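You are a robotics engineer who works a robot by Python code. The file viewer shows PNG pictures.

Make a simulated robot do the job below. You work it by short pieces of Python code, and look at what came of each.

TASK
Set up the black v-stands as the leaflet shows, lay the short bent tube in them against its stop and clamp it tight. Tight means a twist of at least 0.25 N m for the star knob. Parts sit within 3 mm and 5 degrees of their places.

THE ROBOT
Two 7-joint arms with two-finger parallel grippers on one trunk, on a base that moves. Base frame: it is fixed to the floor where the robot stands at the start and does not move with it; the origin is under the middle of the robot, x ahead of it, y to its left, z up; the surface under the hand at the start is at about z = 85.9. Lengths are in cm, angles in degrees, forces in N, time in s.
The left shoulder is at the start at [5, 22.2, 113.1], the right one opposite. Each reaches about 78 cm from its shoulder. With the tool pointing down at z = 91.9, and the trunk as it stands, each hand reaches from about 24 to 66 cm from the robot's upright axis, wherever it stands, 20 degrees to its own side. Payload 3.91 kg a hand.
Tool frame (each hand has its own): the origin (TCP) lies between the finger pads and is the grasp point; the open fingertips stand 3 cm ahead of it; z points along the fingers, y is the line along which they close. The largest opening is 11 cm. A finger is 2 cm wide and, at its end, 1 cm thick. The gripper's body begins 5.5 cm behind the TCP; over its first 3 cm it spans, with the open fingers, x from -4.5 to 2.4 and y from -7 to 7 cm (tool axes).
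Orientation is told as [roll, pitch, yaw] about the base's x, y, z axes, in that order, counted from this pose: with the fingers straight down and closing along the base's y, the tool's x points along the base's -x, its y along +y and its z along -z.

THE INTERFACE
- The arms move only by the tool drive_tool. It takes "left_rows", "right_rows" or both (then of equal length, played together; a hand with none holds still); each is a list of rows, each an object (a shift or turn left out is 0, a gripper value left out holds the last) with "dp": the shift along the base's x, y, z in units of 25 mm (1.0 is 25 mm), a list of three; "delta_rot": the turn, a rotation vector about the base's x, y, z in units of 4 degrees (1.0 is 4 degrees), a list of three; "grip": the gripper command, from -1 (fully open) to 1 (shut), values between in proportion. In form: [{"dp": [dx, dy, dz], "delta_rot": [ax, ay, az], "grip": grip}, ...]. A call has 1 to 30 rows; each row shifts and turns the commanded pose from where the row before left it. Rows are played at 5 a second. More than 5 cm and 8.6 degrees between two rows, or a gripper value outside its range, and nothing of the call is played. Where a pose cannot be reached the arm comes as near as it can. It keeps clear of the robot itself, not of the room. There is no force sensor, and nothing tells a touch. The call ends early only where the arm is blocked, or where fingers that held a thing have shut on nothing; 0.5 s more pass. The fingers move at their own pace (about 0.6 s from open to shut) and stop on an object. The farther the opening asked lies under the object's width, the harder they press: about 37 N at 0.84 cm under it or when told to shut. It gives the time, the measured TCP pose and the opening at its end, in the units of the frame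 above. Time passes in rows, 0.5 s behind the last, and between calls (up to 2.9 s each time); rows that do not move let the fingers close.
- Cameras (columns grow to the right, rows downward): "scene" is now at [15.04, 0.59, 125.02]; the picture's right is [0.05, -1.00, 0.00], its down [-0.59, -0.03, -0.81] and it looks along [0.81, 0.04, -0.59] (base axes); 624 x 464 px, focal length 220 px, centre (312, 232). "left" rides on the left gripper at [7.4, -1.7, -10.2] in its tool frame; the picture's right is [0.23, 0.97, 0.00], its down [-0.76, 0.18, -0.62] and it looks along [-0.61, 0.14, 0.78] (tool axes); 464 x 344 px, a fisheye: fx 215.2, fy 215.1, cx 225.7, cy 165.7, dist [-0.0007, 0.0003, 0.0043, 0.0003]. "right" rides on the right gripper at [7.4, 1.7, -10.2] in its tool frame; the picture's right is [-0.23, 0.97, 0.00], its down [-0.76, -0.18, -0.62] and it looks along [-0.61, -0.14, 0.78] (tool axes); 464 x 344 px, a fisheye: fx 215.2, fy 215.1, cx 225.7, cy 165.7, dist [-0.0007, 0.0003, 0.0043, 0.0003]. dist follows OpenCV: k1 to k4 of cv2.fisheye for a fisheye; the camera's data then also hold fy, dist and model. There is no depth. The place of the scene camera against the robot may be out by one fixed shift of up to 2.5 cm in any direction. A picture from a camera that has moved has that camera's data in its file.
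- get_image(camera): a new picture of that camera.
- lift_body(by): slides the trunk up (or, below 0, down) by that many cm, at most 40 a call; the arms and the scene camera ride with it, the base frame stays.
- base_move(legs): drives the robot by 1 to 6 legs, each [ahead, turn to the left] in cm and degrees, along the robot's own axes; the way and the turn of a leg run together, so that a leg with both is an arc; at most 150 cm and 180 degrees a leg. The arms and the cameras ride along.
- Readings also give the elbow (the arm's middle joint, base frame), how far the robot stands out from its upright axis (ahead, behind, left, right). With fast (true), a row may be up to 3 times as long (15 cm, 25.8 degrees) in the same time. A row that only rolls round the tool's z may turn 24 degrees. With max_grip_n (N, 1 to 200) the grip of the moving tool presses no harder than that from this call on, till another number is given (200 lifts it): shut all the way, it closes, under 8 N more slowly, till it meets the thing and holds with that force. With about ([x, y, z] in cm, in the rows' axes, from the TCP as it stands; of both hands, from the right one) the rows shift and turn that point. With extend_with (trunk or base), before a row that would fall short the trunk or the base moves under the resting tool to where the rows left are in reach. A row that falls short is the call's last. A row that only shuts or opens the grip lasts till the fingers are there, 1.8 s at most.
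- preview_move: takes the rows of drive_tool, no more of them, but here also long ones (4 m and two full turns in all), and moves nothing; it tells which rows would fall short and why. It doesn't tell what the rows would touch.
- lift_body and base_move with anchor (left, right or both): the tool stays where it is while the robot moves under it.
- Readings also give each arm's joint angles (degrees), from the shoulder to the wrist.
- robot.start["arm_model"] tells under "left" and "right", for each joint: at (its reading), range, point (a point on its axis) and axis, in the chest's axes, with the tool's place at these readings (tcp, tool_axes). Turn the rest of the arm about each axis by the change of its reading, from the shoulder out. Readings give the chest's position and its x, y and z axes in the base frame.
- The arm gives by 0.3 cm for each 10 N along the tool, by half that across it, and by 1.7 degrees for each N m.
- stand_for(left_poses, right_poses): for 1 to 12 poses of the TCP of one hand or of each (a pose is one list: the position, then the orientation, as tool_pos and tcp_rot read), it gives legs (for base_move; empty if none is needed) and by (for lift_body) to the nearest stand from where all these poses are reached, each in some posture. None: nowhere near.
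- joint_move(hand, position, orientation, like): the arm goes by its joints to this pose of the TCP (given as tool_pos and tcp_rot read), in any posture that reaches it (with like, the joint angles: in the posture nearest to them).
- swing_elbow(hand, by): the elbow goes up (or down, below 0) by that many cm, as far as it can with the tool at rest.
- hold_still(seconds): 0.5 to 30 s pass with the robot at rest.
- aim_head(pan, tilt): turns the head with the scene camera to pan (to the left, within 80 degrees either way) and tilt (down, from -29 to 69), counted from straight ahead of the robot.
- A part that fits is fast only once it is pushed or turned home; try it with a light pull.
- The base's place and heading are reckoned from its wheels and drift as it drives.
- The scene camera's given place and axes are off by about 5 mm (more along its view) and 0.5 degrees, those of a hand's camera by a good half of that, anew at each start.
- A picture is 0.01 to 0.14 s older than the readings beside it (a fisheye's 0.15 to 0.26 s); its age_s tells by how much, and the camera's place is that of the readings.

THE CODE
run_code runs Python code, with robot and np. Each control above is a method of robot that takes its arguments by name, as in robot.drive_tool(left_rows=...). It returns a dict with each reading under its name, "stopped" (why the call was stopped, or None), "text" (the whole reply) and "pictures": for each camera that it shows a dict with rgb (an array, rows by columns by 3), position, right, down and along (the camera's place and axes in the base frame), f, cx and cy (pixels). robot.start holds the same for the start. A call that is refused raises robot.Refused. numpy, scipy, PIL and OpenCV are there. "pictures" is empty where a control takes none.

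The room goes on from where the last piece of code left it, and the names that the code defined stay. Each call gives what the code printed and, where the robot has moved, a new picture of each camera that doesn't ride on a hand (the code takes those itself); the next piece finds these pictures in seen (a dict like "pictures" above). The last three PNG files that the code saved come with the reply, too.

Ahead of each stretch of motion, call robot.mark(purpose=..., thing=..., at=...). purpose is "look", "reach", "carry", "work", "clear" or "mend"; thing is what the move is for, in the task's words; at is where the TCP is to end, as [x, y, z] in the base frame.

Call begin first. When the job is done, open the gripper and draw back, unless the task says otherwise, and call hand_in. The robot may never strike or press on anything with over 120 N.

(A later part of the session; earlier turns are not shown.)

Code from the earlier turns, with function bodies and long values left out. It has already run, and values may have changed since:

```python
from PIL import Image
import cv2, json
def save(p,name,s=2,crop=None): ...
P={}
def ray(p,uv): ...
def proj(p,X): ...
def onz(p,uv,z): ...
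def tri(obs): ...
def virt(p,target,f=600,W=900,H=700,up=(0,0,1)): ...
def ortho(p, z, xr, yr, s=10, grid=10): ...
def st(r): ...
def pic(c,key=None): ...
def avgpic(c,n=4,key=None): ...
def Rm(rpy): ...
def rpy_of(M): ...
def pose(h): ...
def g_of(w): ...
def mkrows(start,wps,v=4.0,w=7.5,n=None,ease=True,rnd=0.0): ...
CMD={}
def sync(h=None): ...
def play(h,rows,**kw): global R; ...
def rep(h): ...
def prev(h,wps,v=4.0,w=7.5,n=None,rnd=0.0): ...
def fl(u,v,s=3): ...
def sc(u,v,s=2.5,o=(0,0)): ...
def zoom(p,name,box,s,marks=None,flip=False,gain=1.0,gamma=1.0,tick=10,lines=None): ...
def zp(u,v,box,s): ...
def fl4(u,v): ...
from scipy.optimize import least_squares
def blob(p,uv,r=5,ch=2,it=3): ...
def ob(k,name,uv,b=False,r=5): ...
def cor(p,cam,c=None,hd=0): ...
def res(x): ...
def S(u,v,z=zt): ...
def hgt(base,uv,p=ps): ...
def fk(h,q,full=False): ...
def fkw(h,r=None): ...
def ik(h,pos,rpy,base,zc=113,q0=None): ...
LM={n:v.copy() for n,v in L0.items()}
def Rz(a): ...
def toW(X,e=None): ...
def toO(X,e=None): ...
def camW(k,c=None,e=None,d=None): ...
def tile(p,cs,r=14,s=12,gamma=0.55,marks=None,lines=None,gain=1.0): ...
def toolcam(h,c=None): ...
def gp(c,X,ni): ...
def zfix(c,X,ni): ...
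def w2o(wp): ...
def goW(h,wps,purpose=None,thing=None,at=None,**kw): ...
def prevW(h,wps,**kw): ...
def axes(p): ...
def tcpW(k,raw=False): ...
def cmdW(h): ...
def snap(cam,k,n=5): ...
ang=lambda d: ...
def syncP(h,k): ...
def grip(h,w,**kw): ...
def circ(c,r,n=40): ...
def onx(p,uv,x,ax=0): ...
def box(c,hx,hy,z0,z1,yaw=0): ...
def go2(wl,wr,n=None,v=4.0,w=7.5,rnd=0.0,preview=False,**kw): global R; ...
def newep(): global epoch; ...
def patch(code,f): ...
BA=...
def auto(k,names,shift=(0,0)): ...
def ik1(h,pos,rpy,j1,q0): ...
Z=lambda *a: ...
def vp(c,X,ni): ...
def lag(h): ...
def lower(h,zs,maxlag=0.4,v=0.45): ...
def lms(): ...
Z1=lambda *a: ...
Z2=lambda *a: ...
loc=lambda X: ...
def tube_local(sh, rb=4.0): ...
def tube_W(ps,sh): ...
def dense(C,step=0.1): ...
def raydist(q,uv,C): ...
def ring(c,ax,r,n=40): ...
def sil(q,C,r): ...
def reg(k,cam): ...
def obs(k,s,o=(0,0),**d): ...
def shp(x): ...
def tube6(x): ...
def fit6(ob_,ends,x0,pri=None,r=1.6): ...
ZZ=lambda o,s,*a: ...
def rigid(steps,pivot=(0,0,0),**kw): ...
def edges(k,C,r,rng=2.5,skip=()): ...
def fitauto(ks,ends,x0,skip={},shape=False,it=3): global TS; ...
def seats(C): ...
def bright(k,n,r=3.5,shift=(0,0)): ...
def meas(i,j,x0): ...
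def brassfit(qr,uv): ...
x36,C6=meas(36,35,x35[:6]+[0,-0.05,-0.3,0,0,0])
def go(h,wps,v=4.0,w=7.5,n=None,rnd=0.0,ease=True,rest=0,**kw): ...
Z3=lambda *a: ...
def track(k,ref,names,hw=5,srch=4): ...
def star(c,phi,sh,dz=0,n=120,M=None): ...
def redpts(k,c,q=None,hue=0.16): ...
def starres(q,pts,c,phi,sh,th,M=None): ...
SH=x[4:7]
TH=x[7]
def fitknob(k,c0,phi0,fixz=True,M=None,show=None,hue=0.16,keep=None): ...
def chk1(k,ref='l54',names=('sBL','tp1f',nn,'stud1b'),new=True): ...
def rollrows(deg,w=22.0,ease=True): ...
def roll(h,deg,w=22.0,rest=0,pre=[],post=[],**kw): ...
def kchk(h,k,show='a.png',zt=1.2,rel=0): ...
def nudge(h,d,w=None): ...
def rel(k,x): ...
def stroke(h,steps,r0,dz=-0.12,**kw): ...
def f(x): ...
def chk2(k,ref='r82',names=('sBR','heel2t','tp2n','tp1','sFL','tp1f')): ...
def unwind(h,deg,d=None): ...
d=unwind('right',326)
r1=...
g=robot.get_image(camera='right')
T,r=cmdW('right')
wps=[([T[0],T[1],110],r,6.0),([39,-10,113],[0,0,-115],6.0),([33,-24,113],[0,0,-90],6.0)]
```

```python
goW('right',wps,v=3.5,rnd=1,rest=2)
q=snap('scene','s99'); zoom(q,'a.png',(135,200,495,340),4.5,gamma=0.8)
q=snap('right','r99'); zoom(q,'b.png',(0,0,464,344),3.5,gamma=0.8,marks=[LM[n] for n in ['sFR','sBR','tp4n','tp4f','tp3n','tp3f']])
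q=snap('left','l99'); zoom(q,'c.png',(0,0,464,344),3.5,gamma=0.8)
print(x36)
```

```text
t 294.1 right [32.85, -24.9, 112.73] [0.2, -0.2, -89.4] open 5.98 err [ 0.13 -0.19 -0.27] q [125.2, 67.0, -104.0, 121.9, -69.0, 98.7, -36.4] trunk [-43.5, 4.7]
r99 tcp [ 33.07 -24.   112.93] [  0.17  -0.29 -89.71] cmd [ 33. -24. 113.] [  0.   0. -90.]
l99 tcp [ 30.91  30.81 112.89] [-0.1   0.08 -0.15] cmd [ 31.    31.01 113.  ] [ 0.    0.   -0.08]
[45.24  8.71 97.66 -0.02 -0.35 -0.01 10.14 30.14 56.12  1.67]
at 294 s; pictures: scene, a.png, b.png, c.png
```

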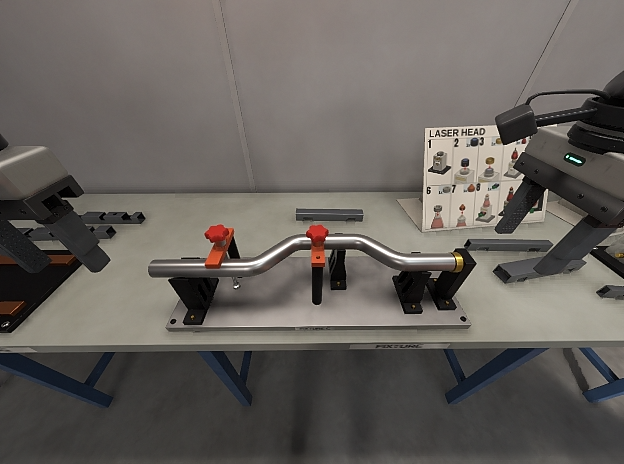

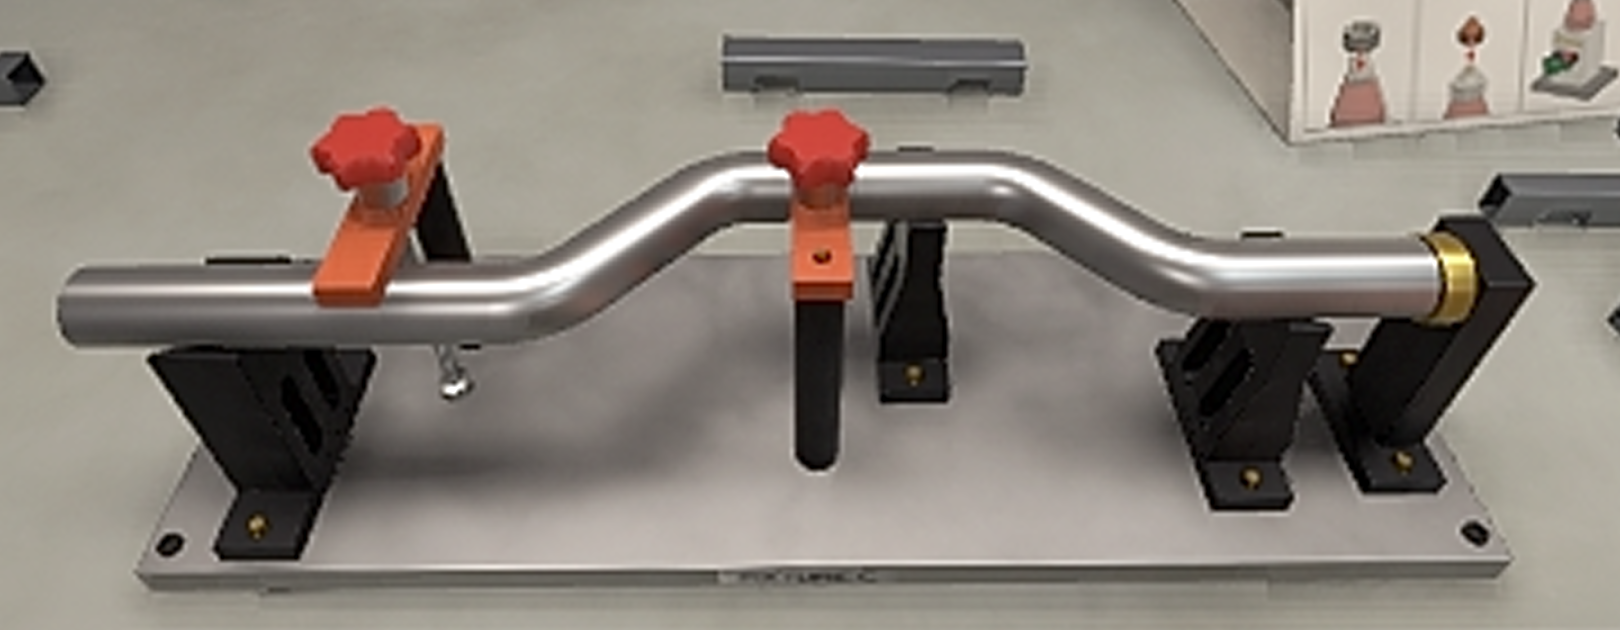

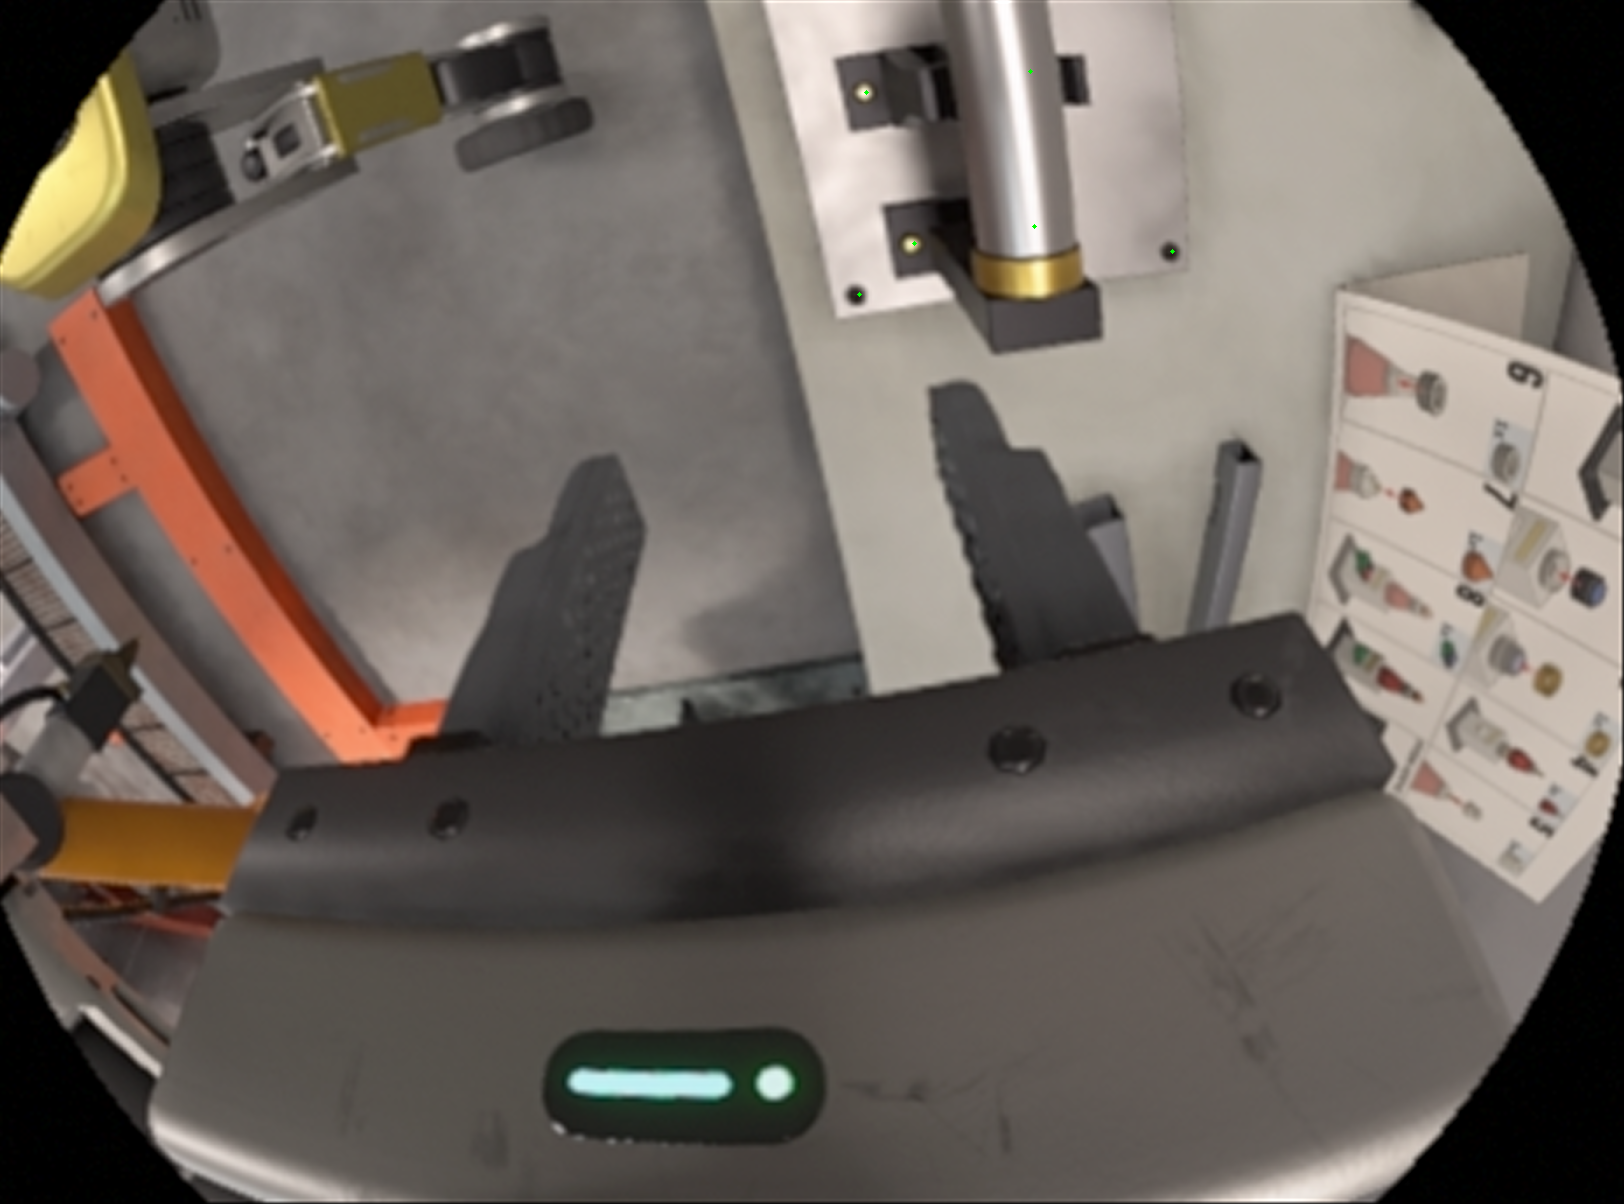

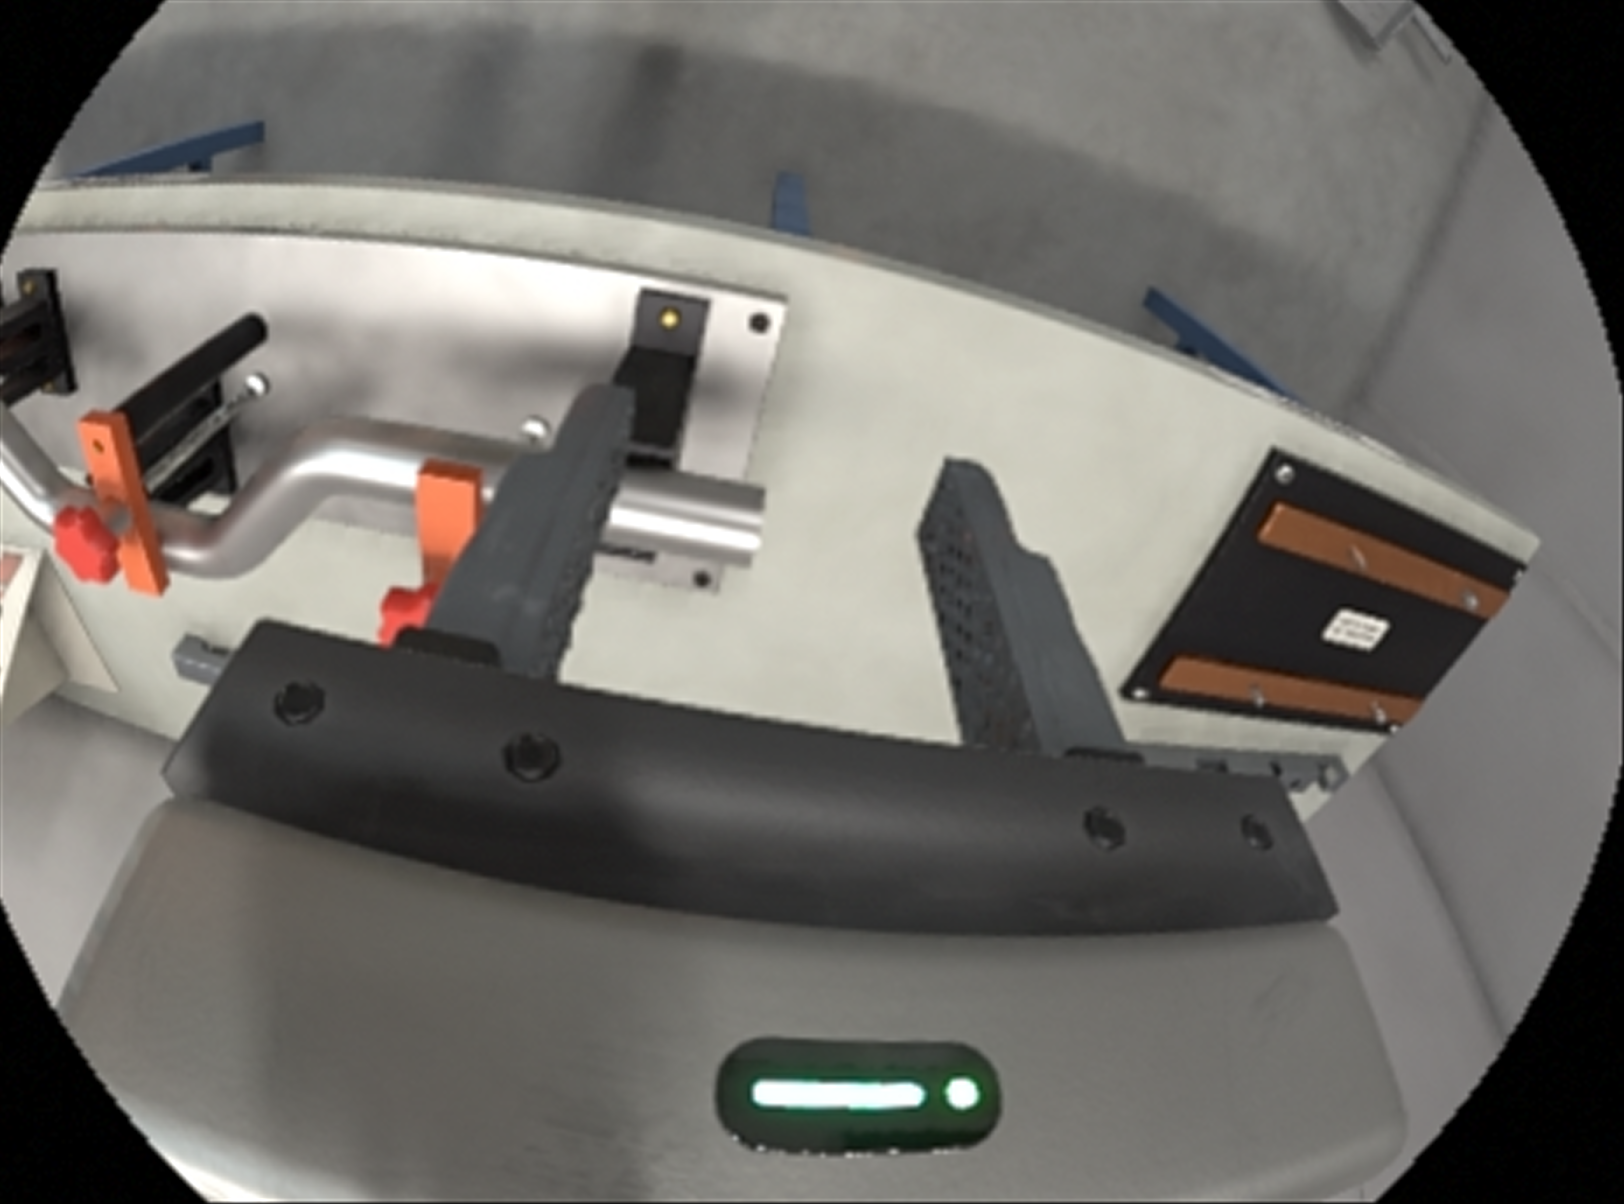

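```python
auto('r99',['sFR','sBR'],(-1,0)); obs('r99',3.5,tp4n=(911,244),tp3n=(864,92)); auto('l99',['sFL','sBL']); obs('l99',3.5,tp1=(669,318),stud2b=(257,385),heel2t=(97,445))
obs('s99',4.5,(135,200),sFL=(170,544),sFR=(1475,532)); BA(False)
xf,C=fitauto(['s99','r99','l99'],[],x36[:6]); print(seats(C),C[0],C[-1])
q=camW('s99')
for n in ['stud1t','stud2t']:
    c=np.r_[LM[n][:2],103.7]; pts=redpts('s99',c,q,0.07)
    s=min([least_squares(lambda x:starres(q,pts,np.r_[c[:2],x[0]],x[1],SH,TH)/0.05,[103.7,a],loss='cauchy') for a in (0,20,40)],key=lambda s:s.cost); print(n,s.x,'hub bottom',s.x[0]-3.05)
q=camW('r99'); zoom(q,'a.png',(250,40,340,110),14,gamma=0.8)
a=cv2.resize(robot.start['pictures']['scene']['rgb'],None,fx=1.6,fy=1.6); b=cv2.resize(P['s99']['rgb'].astype(np.uint8),None,fx=1.6,fy=1.6); Image.fromarray(np.vstack([a,b])).save('b.png')
```

```text
sFR [-1.3  0.1]; sBR [-0.7  0.2]; 
sFL [-0.5  0.1]; sBL [-0.6 -0.1]; 
fit [45.15  8.71 97.63 -0.02  0.79 -0.   10.14 30.14 56.12  1.67] n {'s99': 225, 'r99': 24, 'l99': 126} mad 0.043 ends []
[[-0.11  0.01 97.68]
 [-0.11 -0.05 97.6 ]
 [-0.11 -0.   97.68]] [ 41.75 -24.17  97.69] [40.74 31.94 97.68]
stud1t [103.68 -12.2 ] hub bottom 100.63162909240268
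stud2t [103.71  36.44] hub bottom 100.65734074905357
at 294 s; pictures: a.png, b.png
```

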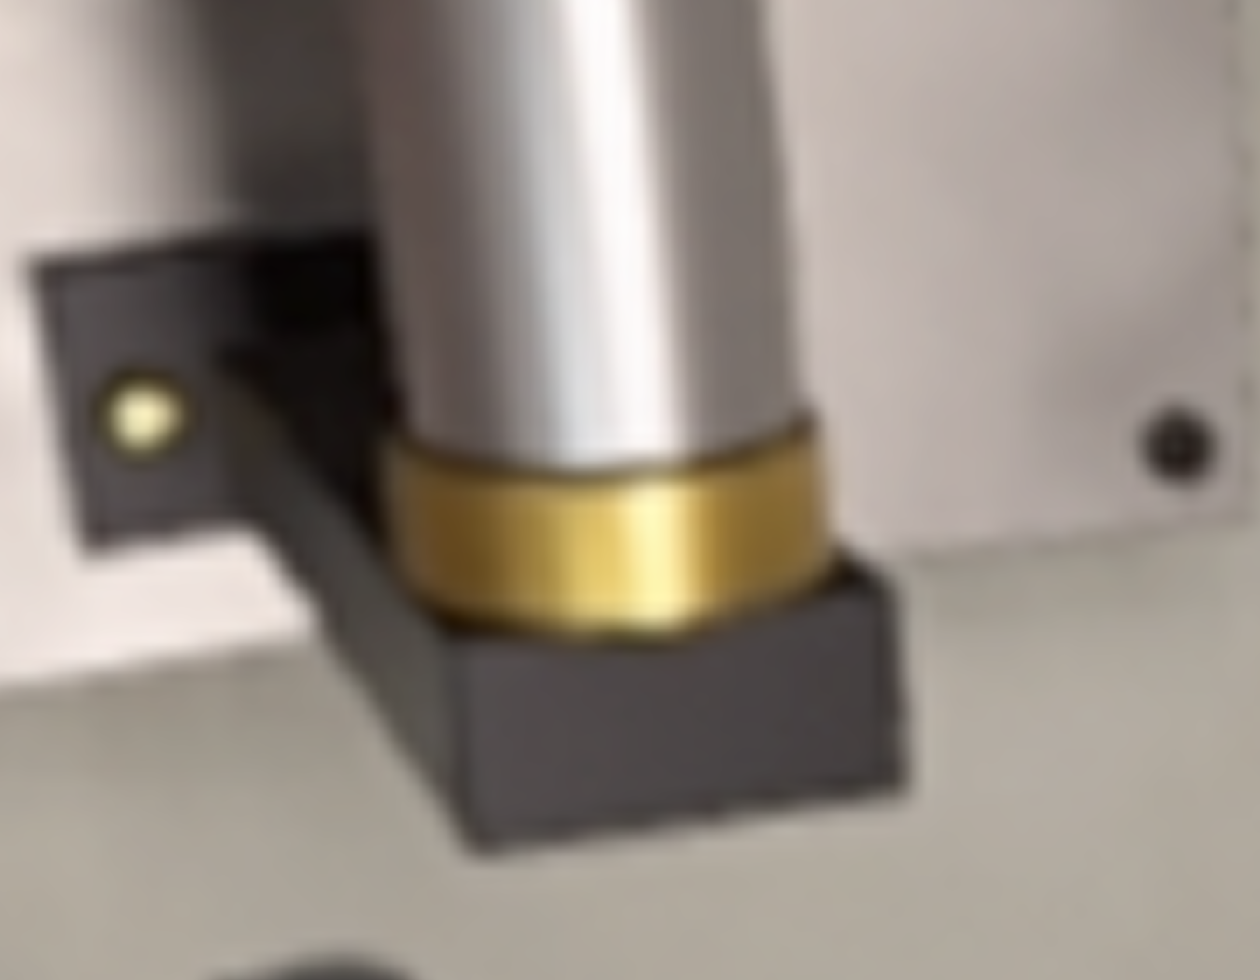

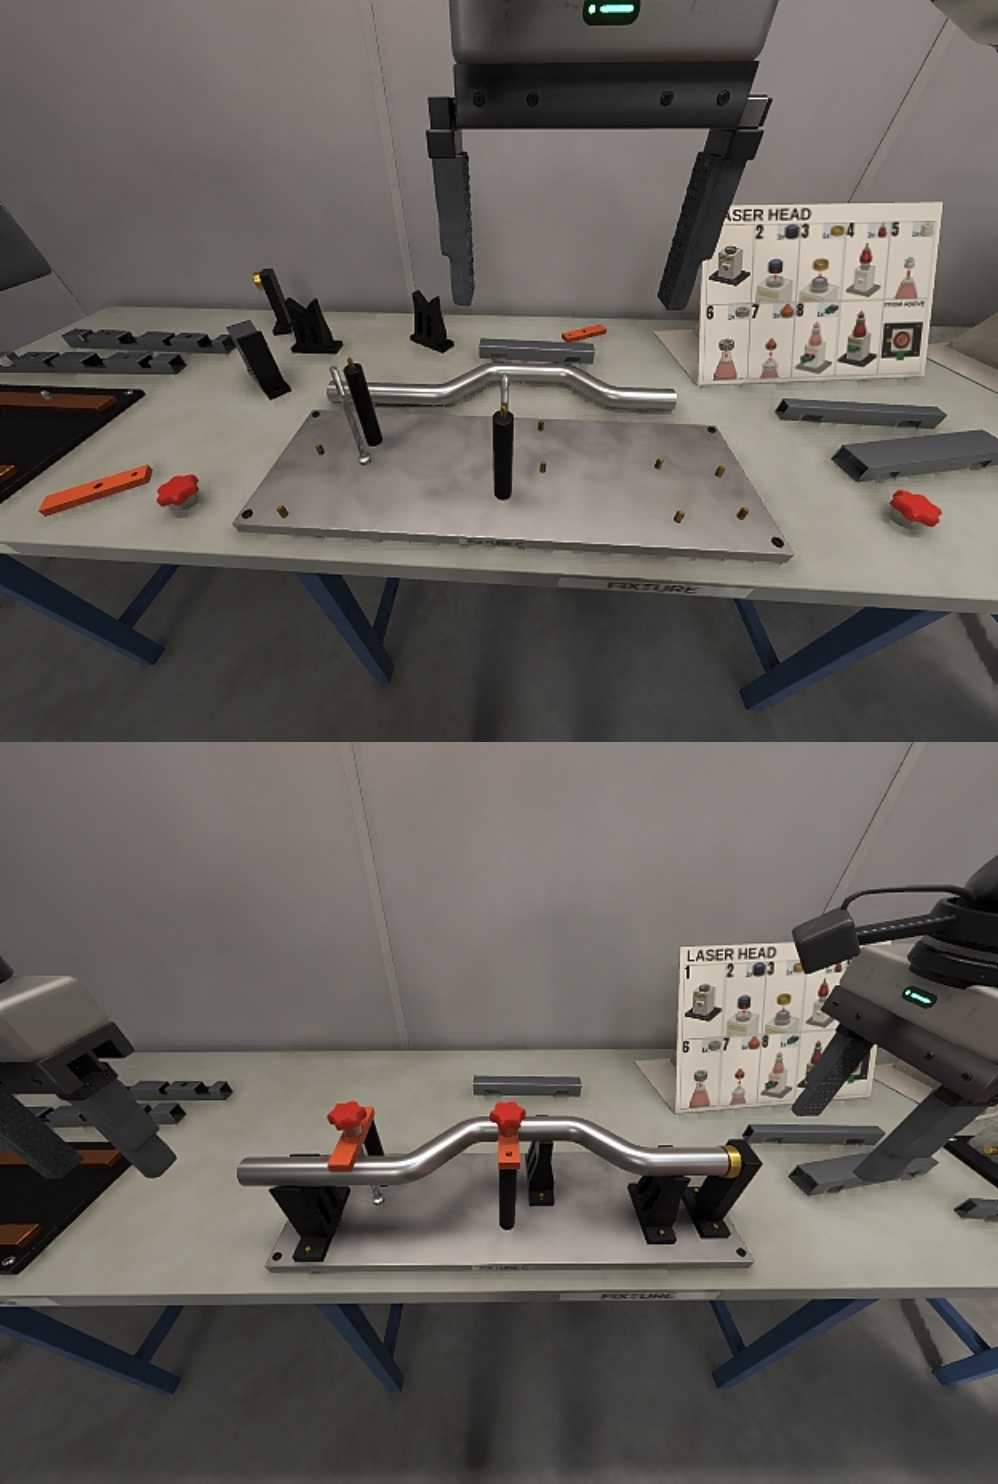

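Request:
hand_in()

```text
Handed in.
```

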